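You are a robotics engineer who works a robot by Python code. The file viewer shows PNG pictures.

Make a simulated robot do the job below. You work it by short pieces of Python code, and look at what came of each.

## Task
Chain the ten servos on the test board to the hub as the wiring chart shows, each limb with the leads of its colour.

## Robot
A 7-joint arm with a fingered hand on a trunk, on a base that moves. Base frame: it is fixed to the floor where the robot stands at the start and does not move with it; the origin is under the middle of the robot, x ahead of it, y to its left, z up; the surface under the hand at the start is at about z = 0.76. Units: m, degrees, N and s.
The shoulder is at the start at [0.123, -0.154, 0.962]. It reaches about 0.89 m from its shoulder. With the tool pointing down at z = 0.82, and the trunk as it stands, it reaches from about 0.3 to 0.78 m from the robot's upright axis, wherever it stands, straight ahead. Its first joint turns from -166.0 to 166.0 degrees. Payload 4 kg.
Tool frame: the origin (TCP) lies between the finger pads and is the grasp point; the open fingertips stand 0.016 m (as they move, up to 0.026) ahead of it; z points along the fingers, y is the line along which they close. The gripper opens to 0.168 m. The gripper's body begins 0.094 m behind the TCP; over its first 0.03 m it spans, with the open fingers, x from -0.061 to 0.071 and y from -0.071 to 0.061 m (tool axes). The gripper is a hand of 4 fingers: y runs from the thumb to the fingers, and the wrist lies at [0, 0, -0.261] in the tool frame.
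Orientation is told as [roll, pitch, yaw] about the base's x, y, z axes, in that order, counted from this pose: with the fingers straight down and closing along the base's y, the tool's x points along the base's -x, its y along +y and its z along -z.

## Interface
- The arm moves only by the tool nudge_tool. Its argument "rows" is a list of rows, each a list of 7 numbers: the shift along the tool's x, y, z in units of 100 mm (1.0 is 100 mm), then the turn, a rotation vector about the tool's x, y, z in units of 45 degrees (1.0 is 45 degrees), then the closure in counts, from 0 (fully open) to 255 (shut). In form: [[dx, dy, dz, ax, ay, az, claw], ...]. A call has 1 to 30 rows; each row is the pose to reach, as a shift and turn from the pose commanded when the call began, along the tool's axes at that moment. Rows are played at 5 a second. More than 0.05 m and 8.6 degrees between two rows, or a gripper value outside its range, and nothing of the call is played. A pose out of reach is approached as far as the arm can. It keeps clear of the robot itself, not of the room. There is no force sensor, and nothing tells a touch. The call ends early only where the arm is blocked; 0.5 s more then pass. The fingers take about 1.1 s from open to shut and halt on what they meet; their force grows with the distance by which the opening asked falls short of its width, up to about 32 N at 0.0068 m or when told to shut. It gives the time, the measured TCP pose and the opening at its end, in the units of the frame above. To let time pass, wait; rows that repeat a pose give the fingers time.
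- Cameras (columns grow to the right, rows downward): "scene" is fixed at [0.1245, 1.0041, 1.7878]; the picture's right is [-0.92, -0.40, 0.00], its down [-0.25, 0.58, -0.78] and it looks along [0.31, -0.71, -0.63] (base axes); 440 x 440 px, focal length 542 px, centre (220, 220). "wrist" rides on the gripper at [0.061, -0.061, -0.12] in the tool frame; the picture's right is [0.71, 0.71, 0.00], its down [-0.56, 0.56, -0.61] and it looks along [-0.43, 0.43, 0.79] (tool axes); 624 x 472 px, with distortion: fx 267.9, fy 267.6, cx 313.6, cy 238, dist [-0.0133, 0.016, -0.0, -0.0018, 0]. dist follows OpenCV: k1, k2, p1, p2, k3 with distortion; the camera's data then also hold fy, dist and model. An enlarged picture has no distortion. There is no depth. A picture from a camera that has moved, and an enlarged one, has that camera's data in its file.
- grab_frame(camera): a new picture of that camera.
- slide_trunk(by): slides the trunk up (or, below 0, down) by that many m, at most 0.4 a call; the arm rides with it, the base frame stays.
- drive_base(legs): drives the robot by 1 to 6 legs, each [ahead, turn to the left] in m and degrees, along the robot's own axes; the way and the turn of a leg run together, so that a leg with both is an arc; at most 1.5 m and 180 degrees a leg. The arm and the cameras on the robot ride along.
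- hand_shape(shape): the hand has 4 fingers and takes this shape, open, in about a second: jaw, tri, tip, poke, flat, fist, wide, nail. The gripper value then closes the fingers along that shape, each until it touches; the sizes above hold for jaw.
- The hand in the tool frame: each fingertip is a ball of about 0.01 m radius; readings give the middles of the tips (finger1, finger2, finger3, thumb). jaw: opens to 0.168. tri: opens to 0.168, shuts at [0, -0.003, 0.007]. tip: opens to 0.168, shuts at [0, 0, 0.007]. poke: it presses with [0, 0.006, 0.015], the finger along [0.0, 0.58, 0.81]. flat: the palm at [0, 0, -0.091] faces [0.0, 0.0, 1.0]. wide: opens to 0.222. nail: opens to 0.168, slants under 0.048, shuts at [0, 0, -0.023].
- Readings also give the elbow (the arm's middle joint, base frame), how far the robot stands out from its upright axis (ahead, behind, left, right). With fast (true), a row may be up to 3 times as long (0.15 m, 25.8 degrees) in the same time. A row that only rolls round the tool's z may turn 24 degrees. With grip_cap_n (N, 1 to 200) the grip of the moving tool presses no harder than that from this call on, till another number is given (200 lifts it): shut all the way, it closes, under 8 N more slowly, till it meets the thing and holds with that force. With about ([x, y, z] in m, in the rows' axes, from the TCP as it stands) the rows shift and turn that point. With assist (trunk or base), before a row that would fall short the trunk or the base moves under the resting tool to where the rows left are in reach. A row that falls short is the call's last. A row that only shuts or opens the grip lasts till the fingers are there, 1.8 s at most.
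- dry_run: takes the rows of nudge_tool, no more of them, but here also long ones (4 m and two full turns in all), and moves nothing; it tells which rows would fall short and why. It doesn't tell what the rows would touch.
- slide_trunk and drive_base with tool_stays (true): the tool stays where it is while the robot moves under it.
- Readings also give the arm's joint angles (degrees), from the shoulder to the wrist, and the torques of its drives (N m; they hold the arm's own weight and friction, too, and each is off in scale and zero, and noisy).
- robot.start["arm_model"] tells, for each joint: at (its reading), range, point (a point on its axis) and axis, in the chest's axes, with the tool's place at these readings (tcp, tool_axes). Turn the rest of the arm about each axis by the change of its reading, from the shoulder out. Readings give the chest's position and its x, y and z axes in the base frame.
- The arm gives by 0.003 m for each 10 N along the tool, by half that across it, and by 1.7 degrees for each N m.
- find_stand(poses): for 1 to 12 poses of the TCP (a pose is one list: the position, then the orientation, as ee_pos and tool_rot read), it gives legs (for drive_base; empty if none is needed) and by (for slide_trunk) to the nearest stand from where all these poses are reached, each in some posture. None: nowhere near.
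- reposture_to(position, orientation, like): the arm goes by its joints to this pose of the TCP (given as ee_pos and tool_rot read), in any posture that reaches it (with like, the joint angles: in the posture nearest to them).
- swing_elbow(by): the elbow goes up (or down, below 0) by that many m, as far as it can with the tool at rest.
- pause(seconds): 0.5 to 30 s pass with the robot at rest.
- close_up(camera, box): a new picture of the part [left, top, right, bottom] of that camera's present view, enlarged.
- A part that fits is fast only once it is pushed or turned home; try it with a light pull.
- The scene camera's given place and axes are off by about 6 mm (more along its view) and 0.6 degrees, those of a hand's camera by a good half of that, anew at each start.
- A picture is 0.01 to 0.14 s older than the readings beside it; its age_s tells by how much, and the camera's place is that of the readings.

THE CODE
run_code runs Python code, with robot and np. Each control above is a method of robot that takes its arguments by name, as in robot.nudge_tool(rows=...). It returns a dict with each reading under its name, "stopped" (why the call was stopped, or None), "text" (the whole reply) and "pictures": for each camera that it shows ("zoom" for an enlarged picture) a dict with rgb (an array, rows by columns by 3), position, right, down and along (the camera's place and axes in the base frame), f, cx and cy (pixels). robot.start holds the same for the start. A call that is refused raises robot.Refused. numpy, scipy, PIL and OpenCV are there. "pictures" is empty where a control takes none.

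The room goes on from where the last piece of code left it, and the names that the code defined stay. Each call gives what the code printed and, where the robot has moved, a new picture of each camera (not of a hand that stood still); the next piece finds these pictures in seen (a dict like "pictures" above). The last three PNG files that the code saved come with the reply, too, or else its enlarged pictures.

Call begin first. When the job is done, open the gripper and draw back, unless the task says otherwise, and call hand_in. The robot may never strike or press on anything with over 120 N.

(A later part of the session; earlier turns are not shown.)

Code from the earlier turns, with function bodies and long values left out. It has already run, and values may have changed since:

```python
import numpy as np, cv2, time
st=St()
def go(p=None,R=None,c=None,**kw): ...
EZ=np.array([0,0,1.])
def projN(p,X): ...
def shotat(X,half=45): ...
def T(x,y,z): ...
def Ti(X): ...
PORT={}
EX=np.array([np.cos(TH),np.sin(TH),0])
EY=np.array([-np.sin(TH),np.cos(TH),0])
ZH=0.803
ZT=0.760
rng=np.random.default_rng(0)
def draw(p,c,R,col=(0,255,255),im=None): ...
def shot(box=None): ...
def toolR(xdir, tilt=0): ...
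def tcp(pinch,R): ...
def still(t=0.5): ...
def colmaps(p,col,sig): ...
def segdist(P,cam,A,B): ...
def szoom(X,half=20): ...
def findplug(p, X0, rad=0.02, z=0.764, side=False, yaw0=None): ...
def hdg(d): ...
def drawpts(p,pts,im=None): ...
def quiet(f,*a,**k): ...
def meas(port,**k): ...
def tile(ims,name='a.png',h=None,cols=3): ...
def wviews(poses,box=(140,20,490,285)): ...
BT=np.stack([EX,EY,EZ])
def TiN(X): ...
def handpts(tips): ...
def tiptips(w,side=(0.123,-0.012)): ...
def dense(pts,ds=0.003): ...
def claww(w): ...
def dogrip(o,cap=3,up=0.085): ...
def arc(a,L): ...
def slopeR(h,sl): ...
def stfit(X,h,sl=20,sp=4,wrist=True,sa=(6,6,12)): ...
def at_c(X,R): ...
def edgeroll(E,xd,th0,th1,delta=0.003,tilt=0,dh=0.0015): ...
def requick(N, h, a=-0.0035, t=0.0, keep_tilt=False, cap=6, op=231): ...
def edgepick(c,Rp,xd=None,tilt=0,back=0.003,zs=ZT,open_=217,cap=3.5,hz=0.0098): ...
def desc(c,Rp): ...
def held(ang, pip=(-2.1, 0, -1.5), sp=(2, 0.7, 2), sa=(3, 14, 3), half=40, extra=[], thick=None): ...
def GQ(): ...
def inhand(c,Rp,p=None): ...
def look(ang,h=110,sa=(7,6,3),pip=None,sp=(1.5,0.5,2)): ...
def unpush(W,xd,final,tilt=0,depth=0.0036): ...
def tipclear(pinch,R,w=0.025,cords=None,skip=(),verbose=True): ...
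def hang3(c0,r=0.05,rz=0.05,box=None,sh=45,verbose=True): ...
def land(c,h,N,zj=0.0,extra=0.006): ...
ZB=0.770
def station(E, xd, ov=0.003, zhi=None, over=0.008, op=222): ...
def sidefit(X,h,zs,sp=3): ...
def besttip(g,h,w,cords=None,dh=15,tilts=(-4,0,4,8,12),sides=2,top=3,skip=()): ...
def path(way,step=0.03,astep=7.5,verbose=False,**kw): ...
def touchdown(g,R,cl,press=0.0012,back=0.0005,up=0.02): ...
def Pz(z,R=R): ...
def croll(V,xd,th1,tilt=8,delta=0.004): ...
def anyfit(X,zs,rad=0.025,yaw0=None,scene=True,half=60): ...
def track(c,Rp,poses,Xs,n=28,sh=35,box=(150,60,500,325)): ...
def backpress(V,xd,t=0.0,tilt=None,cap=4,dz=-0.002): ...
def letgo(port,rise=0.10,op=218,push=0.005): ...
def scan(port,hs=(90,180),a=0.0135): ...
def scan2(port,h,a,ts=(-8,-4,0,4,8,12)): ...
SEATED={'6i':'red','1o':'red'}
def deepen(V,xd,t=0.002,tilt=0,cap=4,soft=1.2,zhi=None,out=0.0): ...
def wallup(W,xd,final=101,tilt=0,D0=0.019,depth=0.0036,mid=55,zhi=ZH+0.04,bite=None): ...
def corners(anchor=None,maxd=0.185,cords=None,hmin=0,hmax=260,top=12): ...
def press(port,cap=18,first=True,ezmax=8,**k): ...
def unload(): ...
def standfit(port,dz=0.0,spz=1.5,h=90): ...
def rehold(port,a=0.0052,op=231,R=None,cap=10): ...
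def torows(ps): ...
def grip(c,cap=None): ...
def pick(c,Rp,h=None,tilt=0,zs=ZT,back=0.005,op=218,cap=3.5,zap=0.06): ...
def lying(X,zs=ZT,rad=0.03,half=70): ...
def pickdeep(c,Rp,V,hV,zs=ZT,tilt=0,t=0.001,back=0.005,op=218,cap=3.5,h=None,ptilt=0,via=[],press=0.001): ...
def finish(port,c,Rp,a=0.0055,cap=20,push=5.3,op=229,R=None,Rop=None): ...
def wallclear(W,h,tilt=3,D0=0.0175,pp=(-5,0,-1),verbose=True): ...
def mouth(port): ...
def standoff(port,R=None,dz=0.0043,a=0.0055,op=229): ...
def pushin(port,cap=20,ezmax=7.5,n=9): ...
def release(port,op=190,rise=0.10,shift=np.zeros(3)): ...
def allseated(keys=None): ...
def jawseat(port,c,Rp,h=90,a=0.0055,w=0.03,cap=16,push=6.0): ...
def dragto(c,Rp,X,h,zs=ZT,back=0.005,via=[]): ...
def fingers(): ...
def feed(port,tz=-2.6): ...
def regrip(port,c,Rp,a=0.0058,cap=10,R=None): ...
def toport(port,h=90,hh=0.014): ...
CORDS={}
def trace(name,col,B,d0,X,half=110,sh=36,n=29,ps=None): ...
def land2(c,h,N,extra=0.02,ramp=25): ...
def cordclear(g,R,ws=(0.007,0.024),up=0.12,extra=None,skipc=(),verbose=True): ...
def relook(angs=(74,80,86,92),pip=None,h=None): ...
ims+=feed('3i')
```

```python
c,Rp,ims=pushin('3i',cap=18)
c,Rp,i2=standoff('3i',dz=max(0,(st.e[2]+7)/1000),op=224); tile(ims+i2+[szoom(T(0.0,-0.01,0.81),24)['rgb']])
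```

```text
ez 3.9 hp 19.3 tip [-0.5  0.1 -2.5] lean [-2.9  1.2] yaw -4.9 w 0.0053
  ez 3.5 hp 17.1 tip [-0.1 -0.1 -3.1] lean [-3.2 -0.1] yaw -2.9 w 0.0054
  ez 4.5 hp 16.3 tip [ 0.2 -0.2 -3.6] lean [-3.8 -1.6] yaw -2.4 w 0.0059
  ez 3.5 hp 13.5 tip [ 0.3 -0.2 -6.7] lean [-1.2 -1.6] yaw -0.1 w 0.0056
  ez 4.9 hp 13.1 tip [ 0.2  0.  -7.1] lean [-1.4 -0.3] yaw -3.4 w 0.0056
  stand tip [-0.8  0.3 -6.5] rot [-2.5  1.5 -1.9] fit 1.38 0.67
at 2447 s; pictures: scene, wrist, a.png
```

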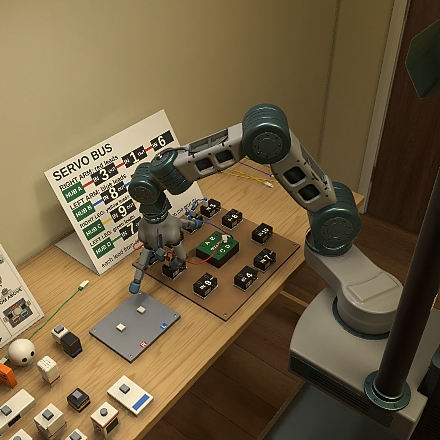

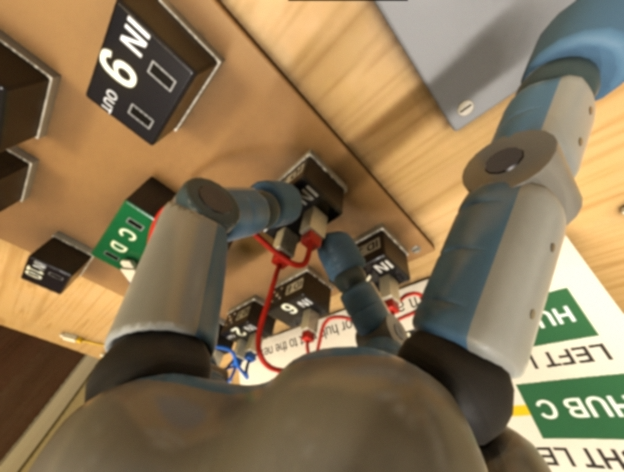

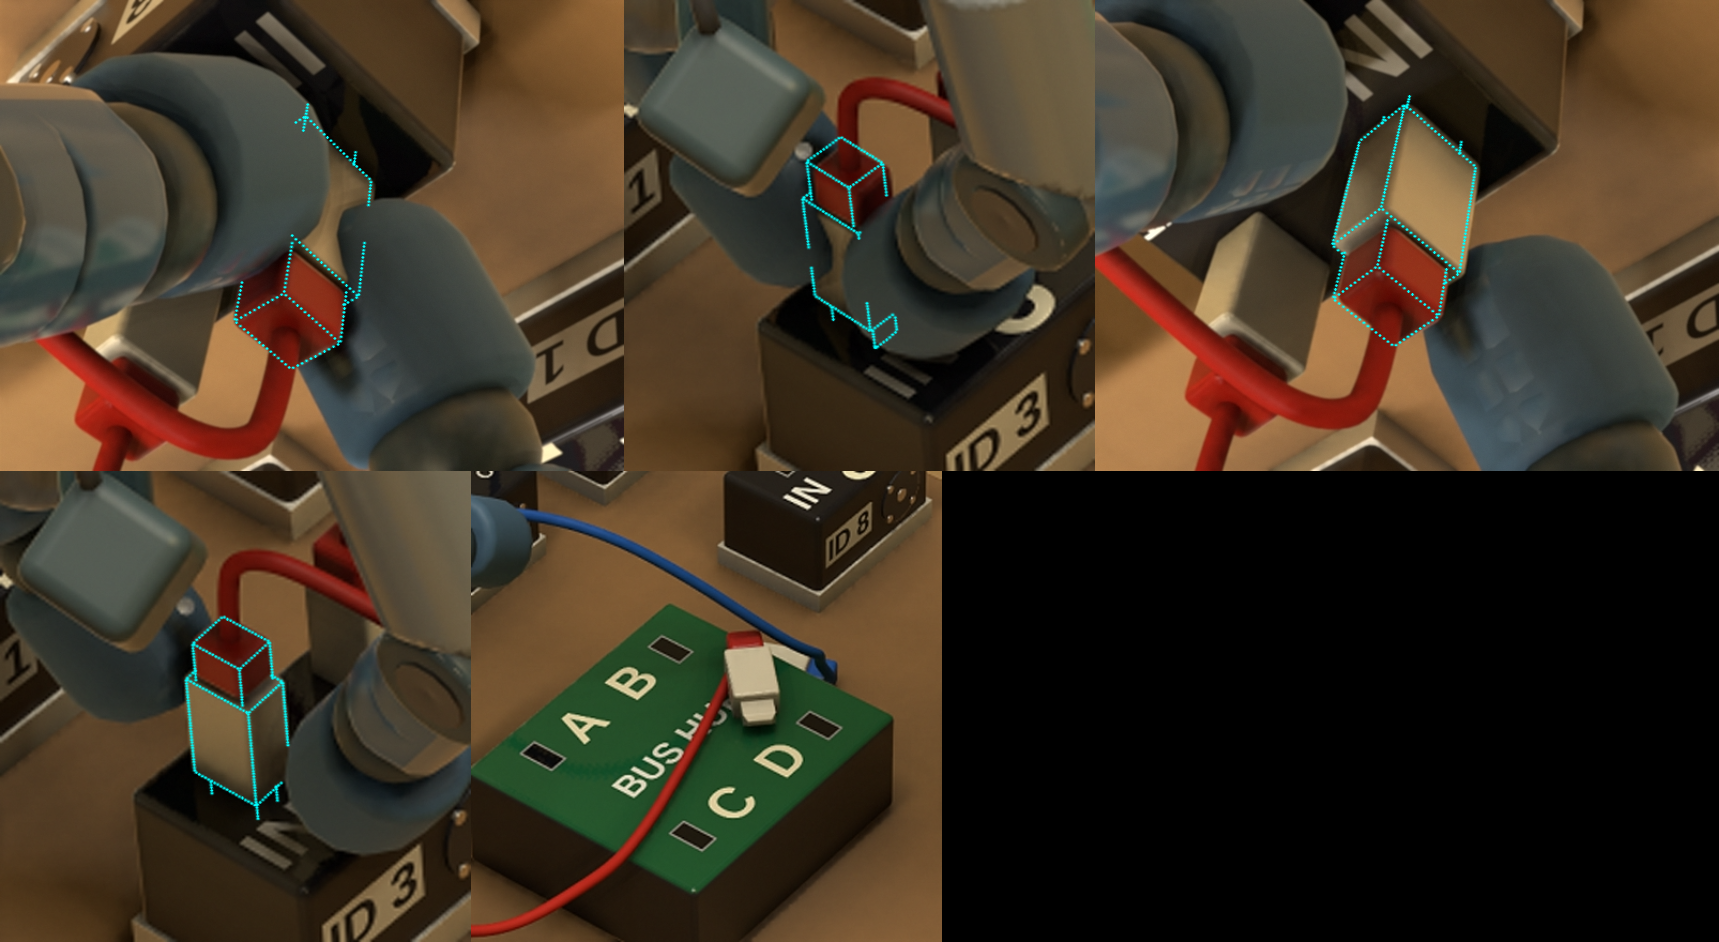

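```python
SEATED['3i']='red'
path([(st.cp+[0,0,0.03]+0.004*EY,None,224,0.006),(st.cp+[0,0,0.11]+0.008*EY,None,224,0.012)])
go(T(-0.01,0.0,0.96),toolR(hdg(140)),218,step=0.02); still()
c,Rp,ims=anyfit(T(0.0,-0.02,ZH),ZH)
pts,im2=track(c,Rp,[(T(0.03,0.07,0.97),100)],T(0.02,0.06,0.82),n=29,sh=36,box=(150,20,500,285))
tile(ims+im2+allseated(['3i','3o']),cols=4)
```

```text
plug [-0.0033 -0.0276  0.8068] hdg 135.3 slope -1.1 width elev 0.0 normal elev 88.9
  fit 1.95 2.86 side False
 cord -0.19 [[7, -37, 806], [-7, -37, 834], [-15, -31, 862], [-26, -28, 890], [-38, -25, 918], [-49, -22, 947], [-62, -19, 975], [-73, -15, 1003]]
3i seat dz -0.6 tilt [-1.5 -0.3  1.2] fit 1.35 0.81
3o seat dz -0.6 tilt [-1.8 -1.5  1.2] fit 1.26 0.59
at 2455 s; pictures: scene, wrist, a.png
```

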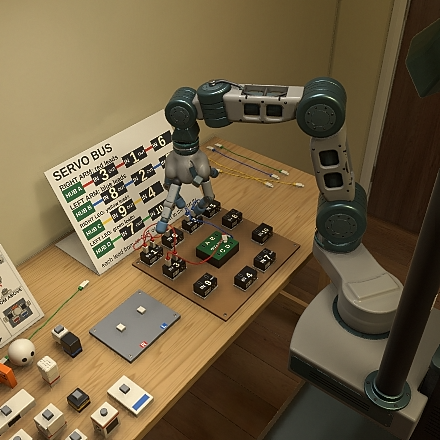

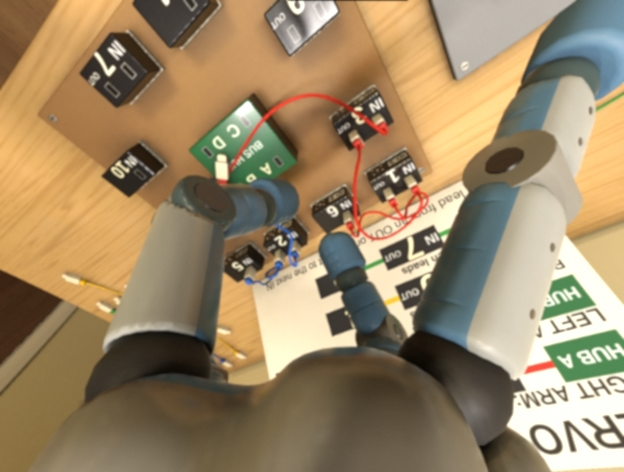

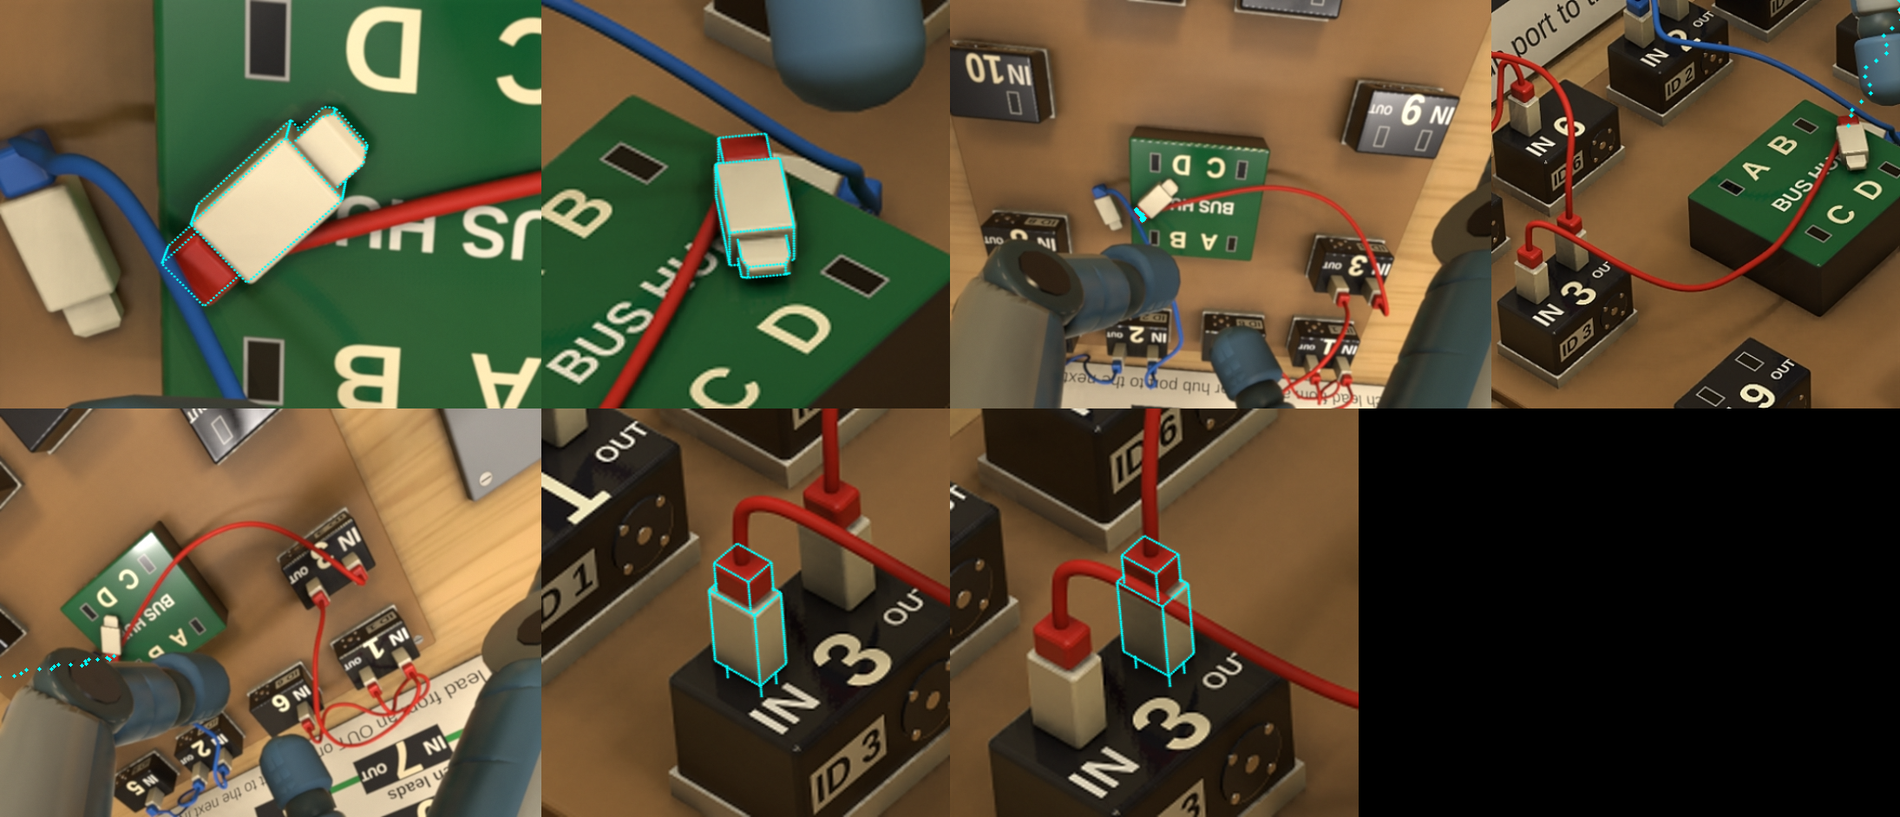

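```python
ps=[shotat(T(0.02,0.06,0.82),90),szoom(T(0.02,0.06,0.82),36)]
go(T(0.0,-0.03,0.95),toolR(hdg(135)),step=0.02); still(); ps.append(shot([150,20,500,285]))
ims=trace('own','red',PORT['3i']+[0,0,0.027],EZ,None,ps=ps,n=28); own=CORDS.pop('own')
ims+=trace('B2','blue',PORT['2i']+[0,0,0.027],EZ+0.3*EX,None,ps=[ps[0],ps[2],szoom(T(0.06,-0.05,0.80),32)])
c,Rp,i0=lying(c,ZH,0.005,30)
g=c-0.005*Rp[:,0]+[0,0,0.0066]; tipclear(g,toolR(Rp[:,0]),0.02); cordclear(g,toolR(Rp[:,0]),ws=(0.007,0.02),extra=own)
VH=T(-0.0395,-0.0447,ZH); tipclear(VH+[0,0,0.003],toolR(hdg(225),4),0.007); cordclear(VH+[0,0,0.003],toolR(hdg(225),4),ws=(0.007,0.007))
tile(ims+i0,cols=4)
```

```text
own -1.05 [[52, 139, 830], [42, 134, 848], [22, 127, 859], [4, 120, 873], [-12, 112, 889], [-24, 103, 908], [-30, 90, 927], [-31, 80, 949], [-28, 71, 971], [-26, 62, 993]]
B2 0.07 [[132, -28, 830], [117, -25, 845], [102, -26, 861], [89, -28, 880], [80, -26, 899], [59, -27, 909], [41, -25, 924], [25, -25, 941], [12, -27, 960], [-6, -25, 976]]
plug at [-0.0033 -0.0271  0.807 ] heading in table frame 136.2 fit 0.77 2.25 0.91
 clear f1,f2,f3,th [[25.7, 0.5, 23.9, 0.5], [26.2, 0.5, 17.3, 0.5], [22.3, 0.5, 5.1, 0.5]]
  cords f1,f2,f3,th,palm {'B2': [20, 3, 21, 28, -53]}
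 clear f1,f2,f3,th [[35.7, -0.2, 20.6, -0.2], [27.6, -0.2, 10.0, -0.2], [18.7, -0.2, 1.1, -0.2]]
  cords f1,f2,f3,th,palm {'B2': [72, 52, -5, 41, -12]}
at 2457 s; pictures: scene, wrist, a.png
```

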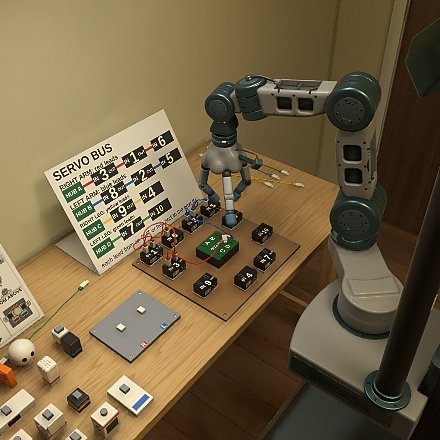

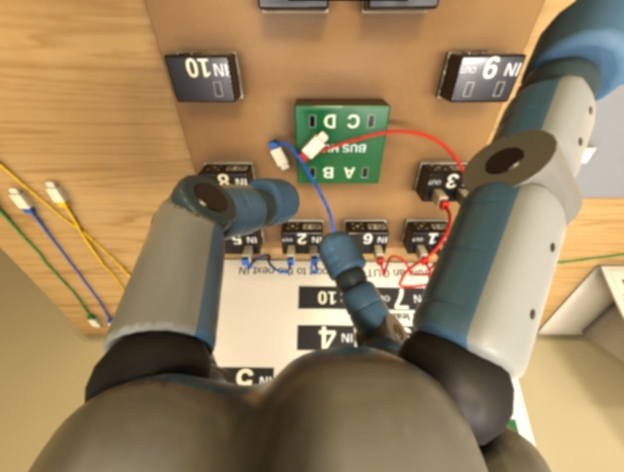

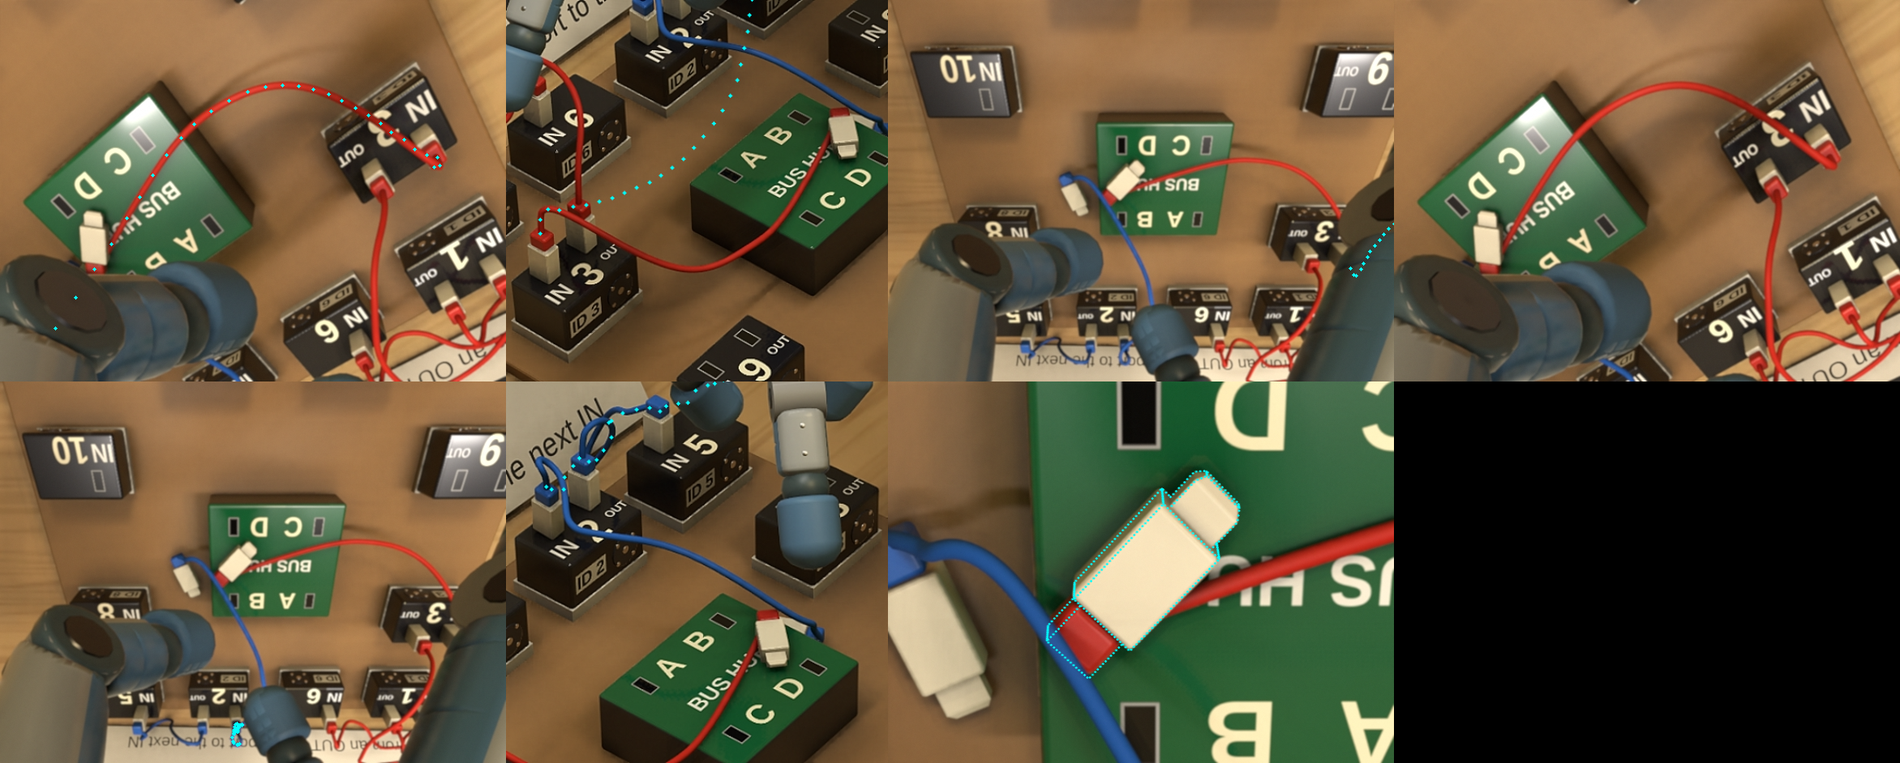

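```python
def cordtrack(ps,B,d0,n=12,ds=0.008,zmax=0.935,end=None):
    Ms=[colmaps(p,st.col,max(0.8,0.0009*p['f']/np.linalg.norm(p['position']-B)))[...,1] for p in ps]
    beams=[(0,[np.array(B)],np.array(d0)/np.linalg.norm(d0))]
    for i in range(n):
        new=[]
        for s0,pts,d in beams:
            v=rng.normal(size=(220,3)); v=d+v*(0.8 if i==0 else 0.33); v/=np.linalg.norm(v,axis=1,keepdims=True); X=pts[-1]+ds*v; S=[];OK=[]
            for p,M in zip(ps,Ms):
                uv=(projN(p,X)-0.5).astype(np.float32); g=cv2.remap(M,uv[None,:,0],uv[None,:,1],cv2.INTER_LINEAR,borderValue=0)[0]
                ok=(uv[:,0]>2)&(uv[:,1]>2)&(uv[:,0]<M.shape[1]-3)&(uv[:,1]<M.shape[0]-3)
                for A,B_,r in p.get('occ',[]):
                    if segdist(pts[-1][None],p['position'],A,B_)[0]<r+0.014: ok&=segdist(X,p['position'],A,B_)>r+0.002
                dirp=X-p['position']; dirp/=np.linalg.norm(dirp,axis=1,keepdims=True); g=np.where(g>0,g*np.sqrt(1-(dirp*v).sum(1)**2).clip(0.05,0.6)/0.6,g)
                S.append(np.where(ok,g,0)); OK.append(ok)
            S=np.array(S); OK=np.array(OK); k=OK.sum(0)
            s=S.sum(0)/np.maximum(k,2)*2+np.where(k>=2,np.where(OK,S,9).min(0),0)-(0.2 if i==0 else 1.5)*(1-v@d)-5*(X[:,2]<ZT+0.001)-5*(X[:,2]>zmax)
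            if end is not None: s=s-200*np.maximum(0,np.linalg.norm(X-end,axis=1)-(n-i-1)*ds-0.012)
            for j in np.argsort(-s)[:4]: new.append((s0+s[j],pts+[X[j]],v[j]))
        new.sort(key=lambda b:-b[0]); beams=[]; seen_={}
        for b in new:
            key=tuple(np.round(b[1][-1]/0.004).astype(int))
            if seen_.get(key,0)<2: seen_[key]=seen_.get(key,0)+1; beams.append(b)
            if len(beams)>=36: break
    return np.array(beams[0][1]),beams[0][0]/n
def trace(name,col,B,d0,ps,n=29,end=None,show=True):
    c0=st.col; st.col=col; pts,s=cordtrack(ps,B,d0,n=n,end=end); st.col=c0; CORDS[name]=pts
    print(name,round(s,2),np.round(TiN(pts[::3])*1000).astype(int).tolist()); return pts
def survey(poses,X,sh=45,box=(120,10,500,297)):
    ps=wviews(poses,box); ps.append(szoom(X,sh)); return ps
def showc(ps,keys):
    out=[]
    for p in ps:
        im=None
        for k in keys: im=drawpts(p,CORDS[k],im)
        out.append(im)
    return out
ps=survey([(T(0.09,0.06,0.99),135),(T(0.07,-0.04,0.99),100),(T(0.0,-0.09,0.99),180)],T(0.05,0.03,0.82),42)
st.col='blue'; cb,Rb=findplug(ps[1],T(0.014,-0.075,ZB),0.02,ZB+0.004); st.col='red'
trace('own','red',PORT['3i']+[0,0,0.027],EZ,ps,n=28,end=c-0.014*Rp[:,0]); trace('B2','blue',cb-0.014*Rb[:,0],EZ+EY,ps,end=PORT['2i']+[0,0,0.027])
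tile(showc(ps,['own','B2']),cols=2)
```

```text
plug at [ 0.0186 -0.0666  0.774 ] heading in table frame 23.2 fit 0.81 2.36 0.88
own 1.62 [[52, 139, 830], [42, 133, 847], [23, 125, 836], [7, 114, 823], [-7, 98, 811], [-15, 77, 806], [-17, 53, 805], [-14, 29, 805], [-7, 6, 805], [0, -16, 808]]
B2 1.58 [[6, -72, 774], [-2, -58, 791], [2, -45, 809], [15, -33, 826], [30, -22, 841], [49, -11, 849], [72, -7, 845], [95, -6, 840], [113, -21, 842], [134, -26, 843]]
at 2464 s; pictures: scene, wrist, a.png
```

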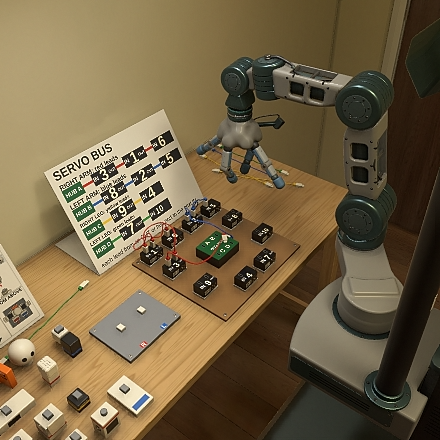

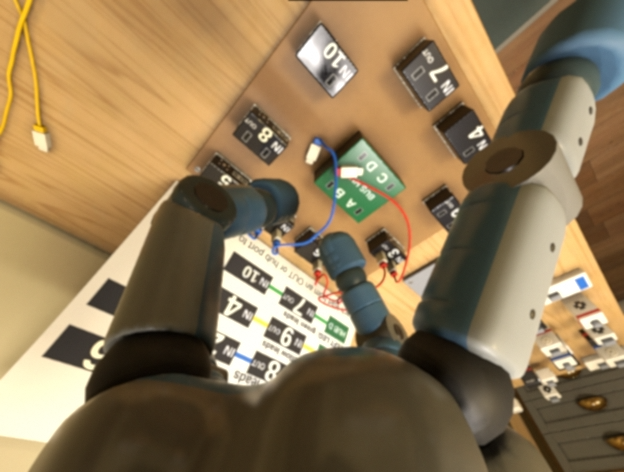

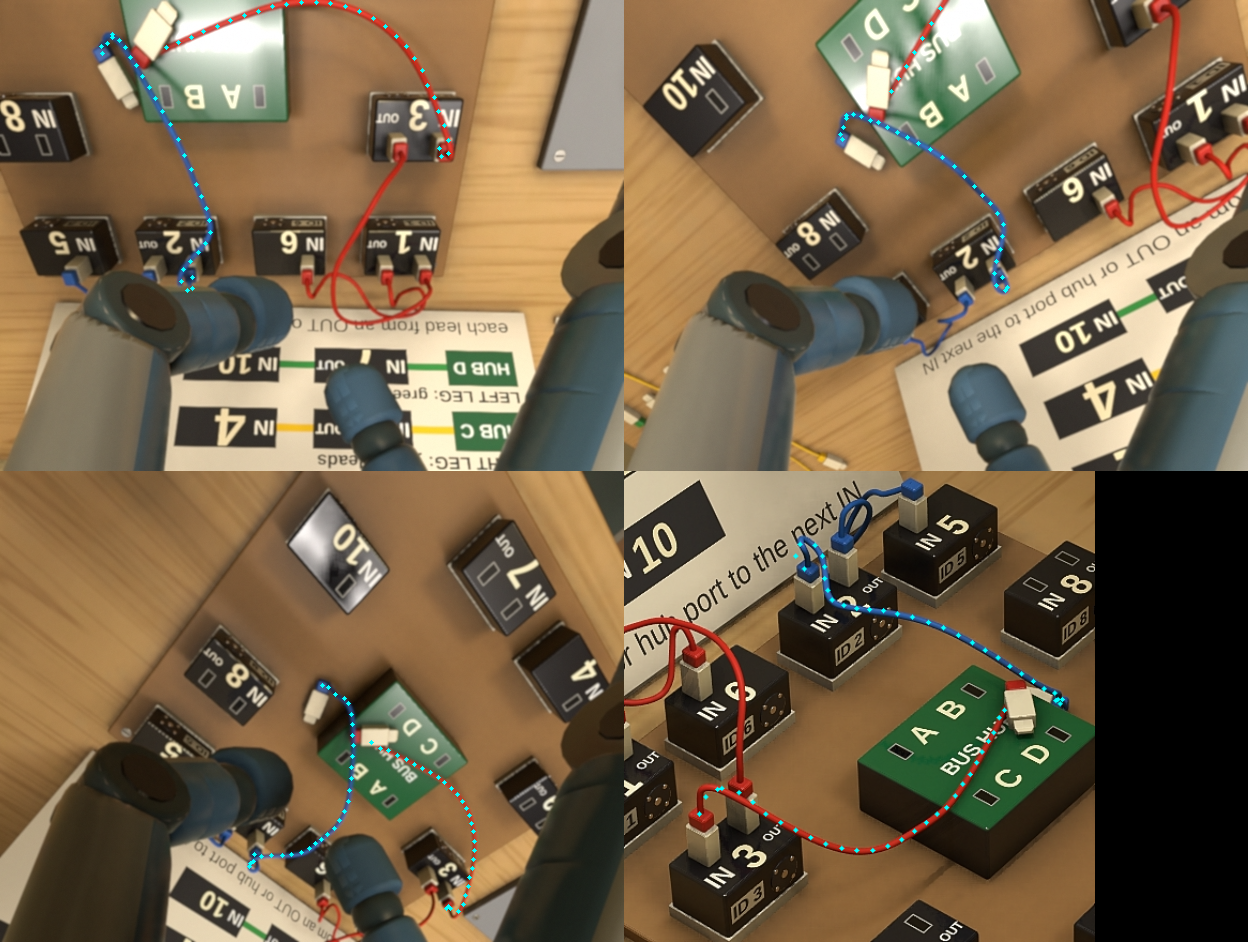

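```python
own=CORDS.pop('own')
def pickdeep(c,Rp,V,hV,zs=ZT,tilt=0,t=0.001,back=0.005,op=218,cap=3.5,h=None,ptilt=0,via=[],press=0.001,hover=False):
    R=toolR(Rp[:,0] if h is None else hdg(h),ptilt); g=c-back*Rp[:,0]; g[2]=zs+0.0103
    go(np.r_[tcp(g,R)[:2],max(st.cp[2],0.90)],R,op,step=0.02,astep=7); go(tcp(g+[0,0,0.06],R),R,op,step=0.02,astep=7)
    if hover:
        path([(tcp(g+[0,0,0.02],R),R,op,0.01),(tcp(g+[0,0,0.003],R),R,op,0.004)]); still(); e=st.p-st.cp; assert np.abs(e).max()<0.004
        go(tcp(g,R)-0.6*e*[1,1,0]-[0,0,0.0003],step=0.0015); still(); e=BT@(st.p-tcp(g,R))*1000
    else: e=touchdown(g,R,op,press=press,back=0.0004)
    grip(255,cap=cap); still(0.5); w0=st.w; e2=BT@(st.p-st.cp)*1000
    print('pick err',np.round(e,1),np.round(e2,1),'w',w0,np.round(st.tips[[1,3],1:]*1000,1).tolist())
    if w0>0.0115: go(st.cp+[0,0,0.001]); still(0.5); print(' w',st.w)
    assert 0.0012<st.w<0.013 and abs(st.tips[[1,3],1].mean())<0.003,'grip failed'
    R2=toolR(hdg(hV),tilt); P=lambda z: tcp(V+[0,0,z],R2); zc=max(st.cp[2]+0.012,P(0.024)[2])
    way=[(st.cp+[0,0,0.004],None,255,0.003)]+list(via)
    if not via: way+=[(np.r_[(0.75*st.cp+0.25*P(0))[:2],zc],None,255,0.009)]
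    way+=[(np.r_[P(0)[:2],zc],R2,255,0.011),(P(0.0155),R2,255,0.005),(P(0.010),R2,255,0.002)]
    path(way,astep=6); w1=st.w; assert w1>0.001,'lost'
    grip(255,cap=1.2); go(P(0.004+t-0.0015),step=0.0012); still(); e=BT@(st.p-st.cp)*1000; z=szoom(V,14); print(' deepen err',np.round(e,1),w1,st.w); grip(255,cap=4)
    go(st.cp+[0,0,0.02],step=0.005); still(); st.d=dict(pip=np.array([-back*1000,0,0.0]),ang=0)
    return [z['rgb']]+look(0,None,sp=(1.5,0.5,2.5),sa=(7,12,3))
g=c-0.005*Rp[:,0]+[0,0,0.0066]; cordclear(g,toolR(Rp[:,0]),ws=(0.007,0.02),extra=own); cordclear(VH+[0,0,0.003],toolR(hdg(225),4),ws=(0.007,0.007))
via=[(T(-0.017,-0.016,0.826),None,255,0.006),(T(-0.022,-0.012,0.866),toolR(hdg(145)),255,0.009),(T(-0.036,-0.036,0.866),toolR(hdg(225),4),255,0.009)]
ims=pickdeep(c,Rp,VH,225,zs=ZH,tilt=4,op=224,hover=True,via=via); tile(ims+[szoom(T(0.0,0.02,0.82),36)['rgb']],cols=4)
```

```text
cords f1,f2,f3,th,palm {'B2': [84, 0, 67, 1, 64], 'own': [43, -1, 91, 11, 97]}
  cords f1,f2,f3,th,palm {'B2': [108, 38, 26, 13, 82]}
pick err [ 0.2 -0.2  1.4] [-1.5  0.4  0.5] w 0.0087 [[13.8, 6.6], [-13.3, 7.1]]
 deepen err [-1.7  0.3  0.1] 0.0076 0.0073
fit 1.81 0.77 {'pip': array([-4.5,  0.6, -0.4]), 'ang': -4.9, 'skew': array([-1.2,  0.1]), 'down': -1.1} w 0.0084
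at 2486 s; pictures: scene, wrist, a.png
```

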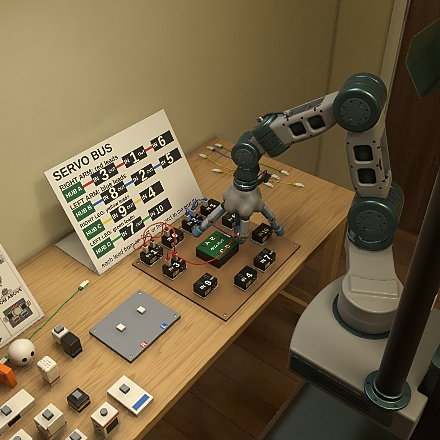

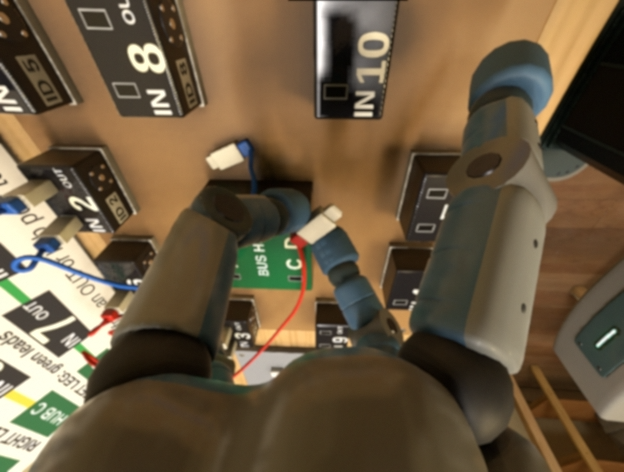

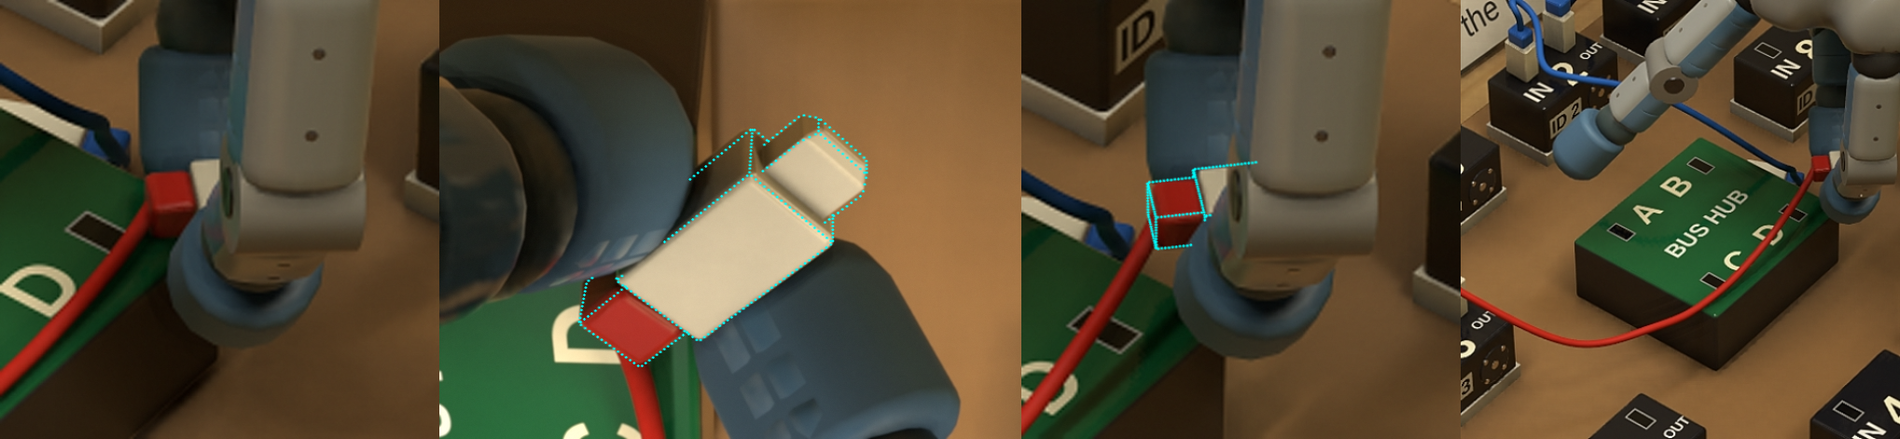

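```python
def wallcheck(W,h,tilt=3,D0=0.0165):
    r=wallclear(W,h,tilt,D0,verbose=False); R=toolR(hdg(h),tilt)
    k=min(cordclear(W-d*hdg(h)+[0,0,z],R,ws=(0.007,0.007),verbose=False) for d,z in ((0.025,-0.017),(0.004,0.017)))
    print(' wall',np.round(Ti(W)[:2],4),h,tilt,r,'cords',k); return min(r.min(),k)
for y in (0.035,0.042,0.048):
    for h in (183,186): wallcheck(T(-0.1093,y,ZH),h,5)
for y in (0.11,0.125,0.14): wallcheck(T(-0.0444,y,ZH),180,5)
```

```text
wall [-0.1093  0.035 ] 183 5 [ 11.9   4.8 -12.4   4.8] cords 25
 wall [-0.1093  0.035 ] 186 5 [11.9  4.1 -6.2  4.8] cords 25
 wall [-0.1093  0.042 ] 183 5 [11.9  3.9 -6.   4.8] cords 25
 wall [-0.1093  0.042 ] 186 5 [11.9  4.8  0.5  4.8] cords 25
 wall [-0.1093  0.048 ] 183 5 [11.9  0.6 -0.1  4.8] cords 25
 wall [-0.1093  0.048 ] 186 5 [11.9  2.1  6.4  4.8] cords 25
 wall [-0.0444  0.11  ] 180 5 [ 1.9  4.8 -3.2  4.8] cords -10
 wall [-0.0444  0.125 ] 180 5 [1.9 4.8 0.8 4.8] cords 2
 wall [-0.0444  0.14  ] 180 5 [ 1.9  4.8 -3.2  4.8] cords 14
at 2486 s; pictures: none, as the robot has not moved
```

```python
W=T(-0.1093,0.046,ZH); assert wallcheck(W,185,5)>0
path([(T(-0.06,0.0,0.845),toolR(hdg(205),5),255,0.008),(T(-0.084,0.048,0.84),toolR(hdg(185),5),255,0.008)],astep=6)
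ims=look(-4,None); assert abs(st.d['ang']+3)<6
a=wallup(W,hdg(185),final=96,tilt=5,D0=0.0165,zhi=0.834)
go(T(-0.085,0.045,0.868),toolR(hdg(185)),step=0.008)
ims+=relook(angs=(80,86,92,98),pip=(-3,0,1),h=200); tile(ims+[szoom(T(-0.03,0.07,0.83),36)['rgb']])
```

```text
wall [-0.1093  0.046 ] 185 5 [11.9  2.3  2.3  4.8] cords 25
fit 1.42 0.66 {'pip': array([-4.6,  0.3, -0.7]), 'ang': -3.3, 'skew': array([0.4, 2.5]), 'down': 1.7} w 0.0086
 wall err [-2.9  2.2 -0.2] 0.0086
fit 1.21 {'pip': array([-0.2, -0.9,  1.4]), 'ang': 90.7, 'skew': array([-3.4,  3.9]), 'down': 86.5} w 0.0086
at 2502 s; pictures: scene, wrist, a.png
```

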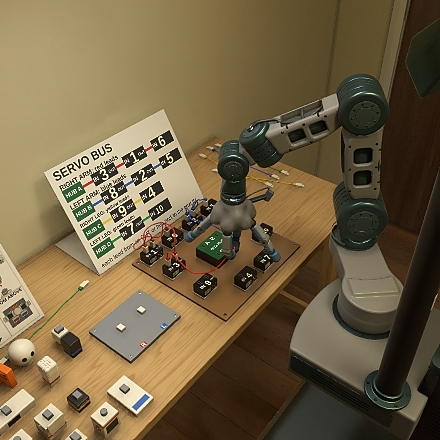

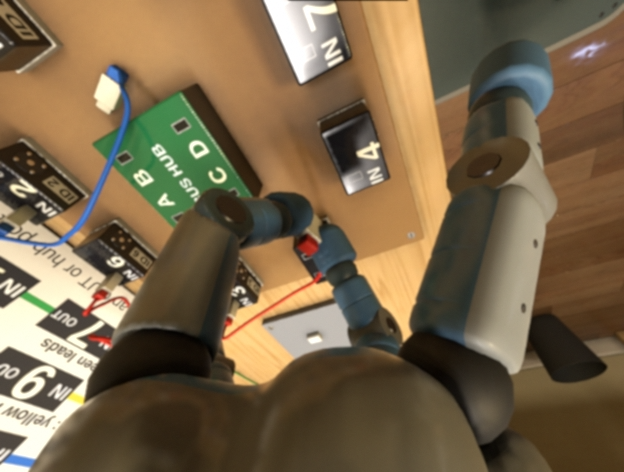

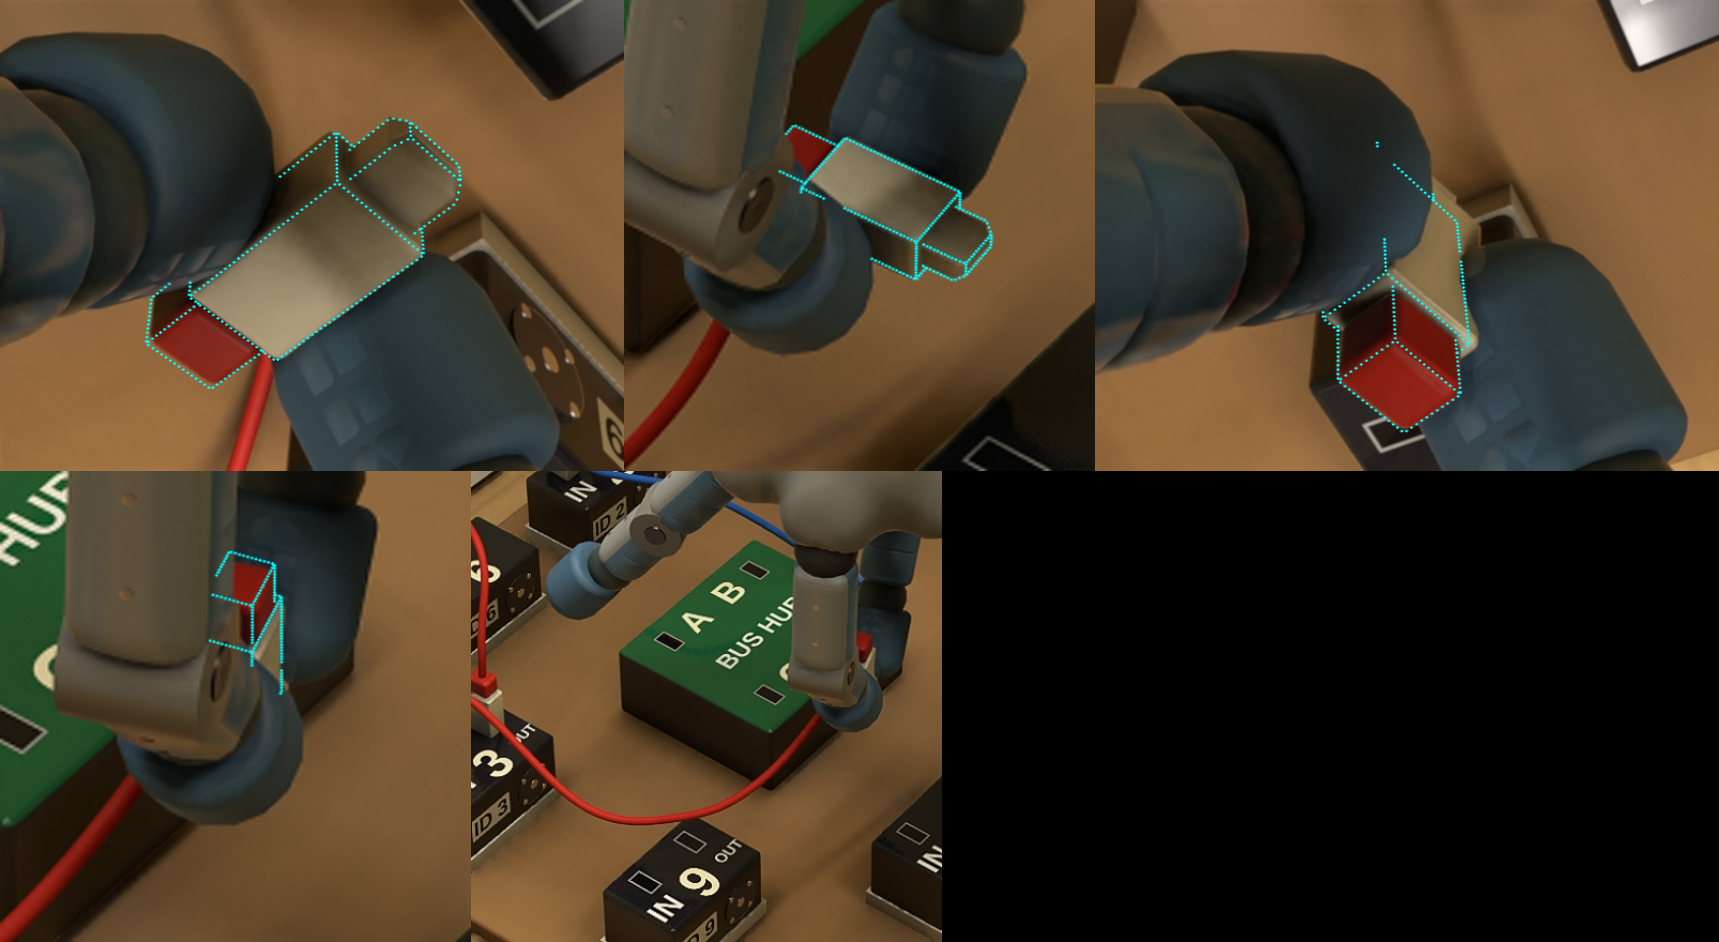

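```python
cordclear(PORT['A']+[0,0,0.015],toolR(hdg(270),4)); tipclear(PORT['A']+[0,0,0.012],toolR(hdg(270),4),0.007)
path([(T(-0.06,0.0,0.89),toolR(hdg(235)),255,0.008),(T(0.0,-0.01,0.90),toolR(hdg(268),3),255,0.008),(T(0.024,0.01,0.885),toolR(hdg(270),3),255,0.007),(T(0.026,0.027,0.858),None,255,0.006)],astep=5); still(); print(st.r['joint angles'])
ims=relook(angs=(78,84,90),pip=(-1,0,1)); tile(ims+[szoom(T(0.01,0.08,0.83),32)['rgb'],shot([100,100,560,450])['rgb']],cols=4)
```

```text
cords f1,f2,f3,th,palm {'R2': [113, 72, 16, 37, 65], 'B2': [22, 39, 94, 19, 64]}
 clear f1,f2,f3,th [[11.8, 1.8, 13.9, 1.8], [10.9, 1.8, 9.6, 1.8], [14.9, 1.8, 10.0, 1.8]]
[50.4, -70.5, 18.6, 104.2, -5.0, 56.0, -155.4]
fit 1.08 {'pip': array([-0.6,  0.1,  0.2]), 'ang': 85.4, 'skew': array([-0.7,  2.4]), 'down': 88.2} w 0.0086
at 2508 s; pictures: scene, wrist, a.png
```

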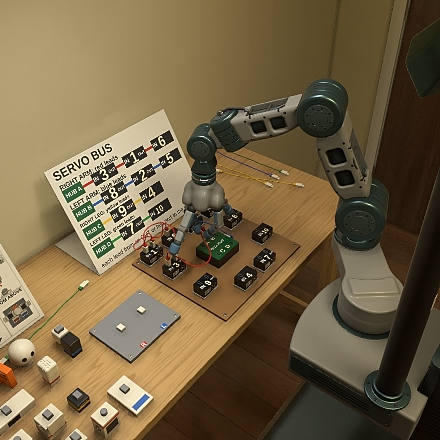

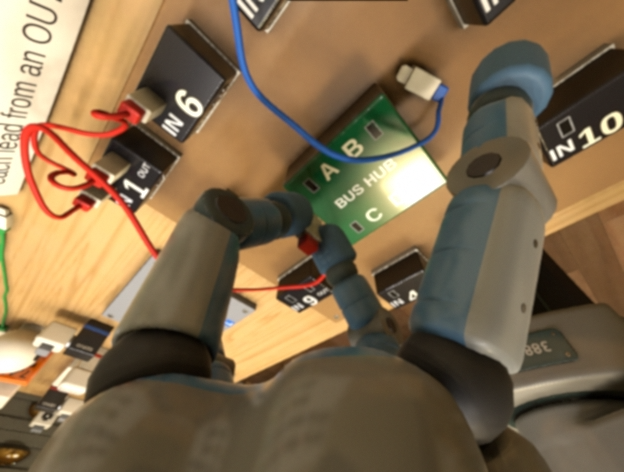

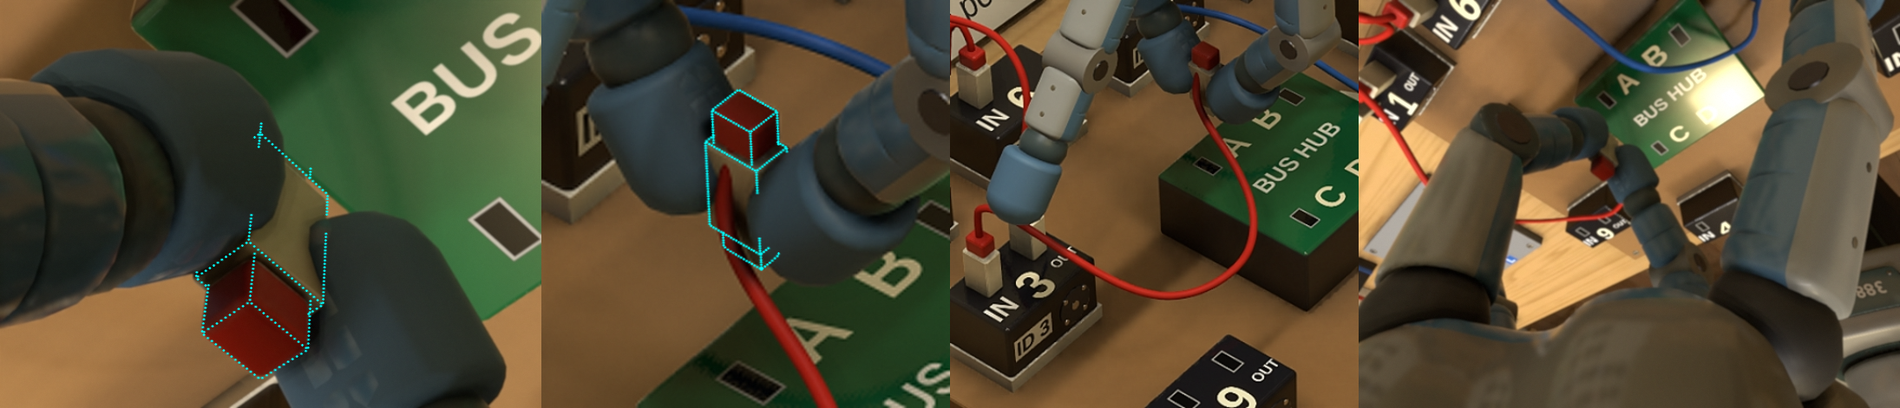

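```python
grip(255,cap=4.5); ims=toport('A',270); ims=mouth('A'); tile(ims+[szoom(T(0.01,0.08,0.83),30)['rgb']])
```

```text
tool hdg -87.6 tilt 4.6
 clear f1,f2,f3,th [[12.1, 3.6, 19.2, 3.3], [11.1, 3.6, 14.4, 3.3], [15.1, 3.6, 13.2, 3.3]]
  tip [-1.7  1.3 13.5] lean [-0.3  0.2] yaw -0.6 pip [-1.5  0.3  0.7] ang 85.5 cc 0.26 err [-1.2  1.1  0.1]
  tip [-0.1 -0.3  4.3] lean [-0.4  0.8] yaw -0.7 pip [-0.5 -0.3  0.2] ang 86.2 cc 0.23 err [-2.1  1.1 -0.2]
  tip [ 0.7 -0.2  1.4] lean [-0.3 -0.1] yaw -1.4 pip [-0.7 -0.2  0.2] ang 85.2 cc 0.2 err [-1.7  0.6 -0. ]
  tip [-1.3 -0.9  0.2] lean [ 0.1 -4.2] yaw -1.3 pip [-1.6  1.   0.7] ang 81.2 cc 0.22 err [-1.5  1.2  0.4]
  tip [-1.2 -0.2  0.5] lean [-0.1 -6.1] yaw 0.3 pip [-1.2  1.3  1.8] ang 79.2 cc 0.36 err [-1.9  0.6 -0.9]
at 2530 s; pictures: scene, wrist, a.png
```

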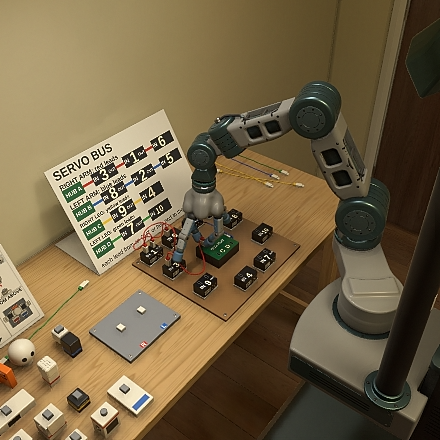

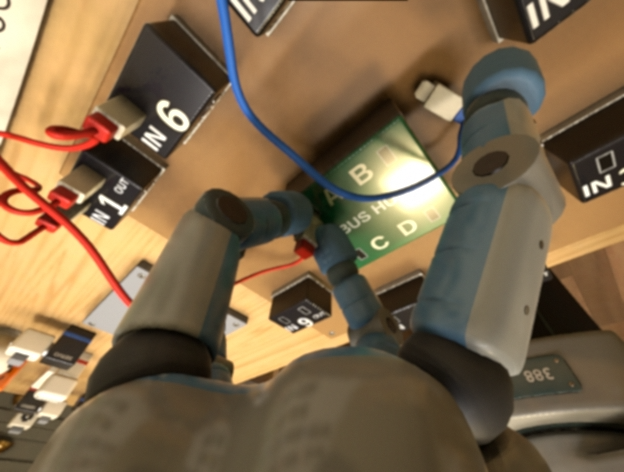

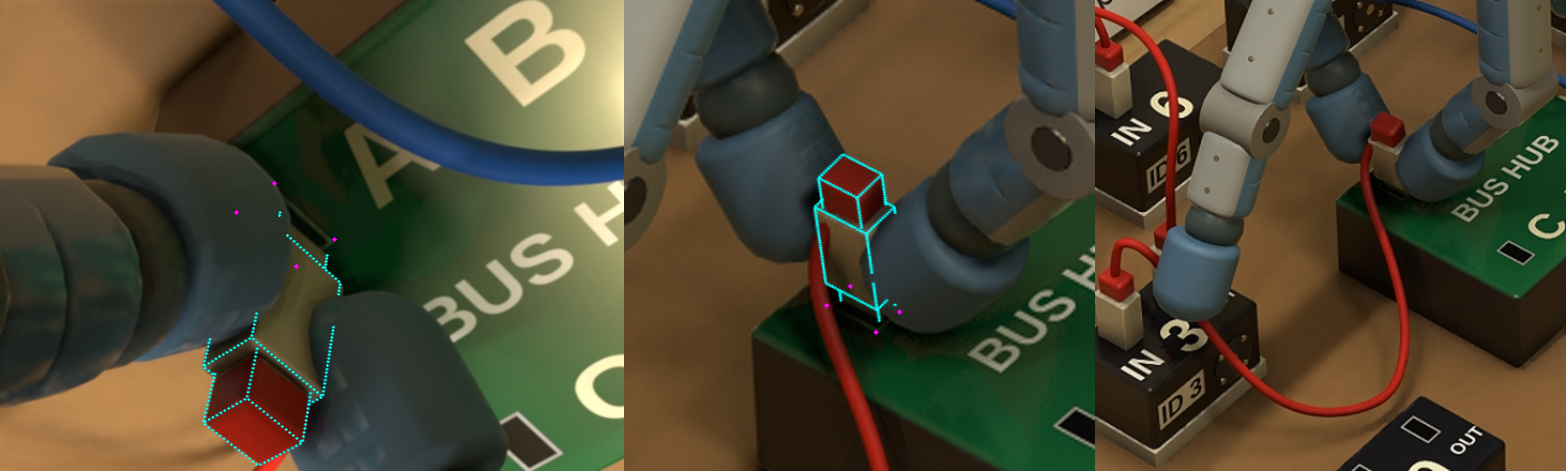

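```python
import inspect
ims=meas('A'); print(st.w, st.cp, st.p, np.round(Ti(st.p),4))
tile(ims+[szoom(T(0.04,0.06,0.83),60)['rgb']])
```

```text
tip [-2.   0.5  0.2] lean [ -0.6 -11.9] yaw 0.7 pip [-1.1  1.8  4.4] ang 73.4 cc 0.45 err [-1.9  0.6 -0.9]
0.0069 [0.5939 0.0301 0.8289] [0.592  0.0307 0.828 ] [0.0264 0.0271 0.828 ]
at 2534 s; pictures: a.png
```

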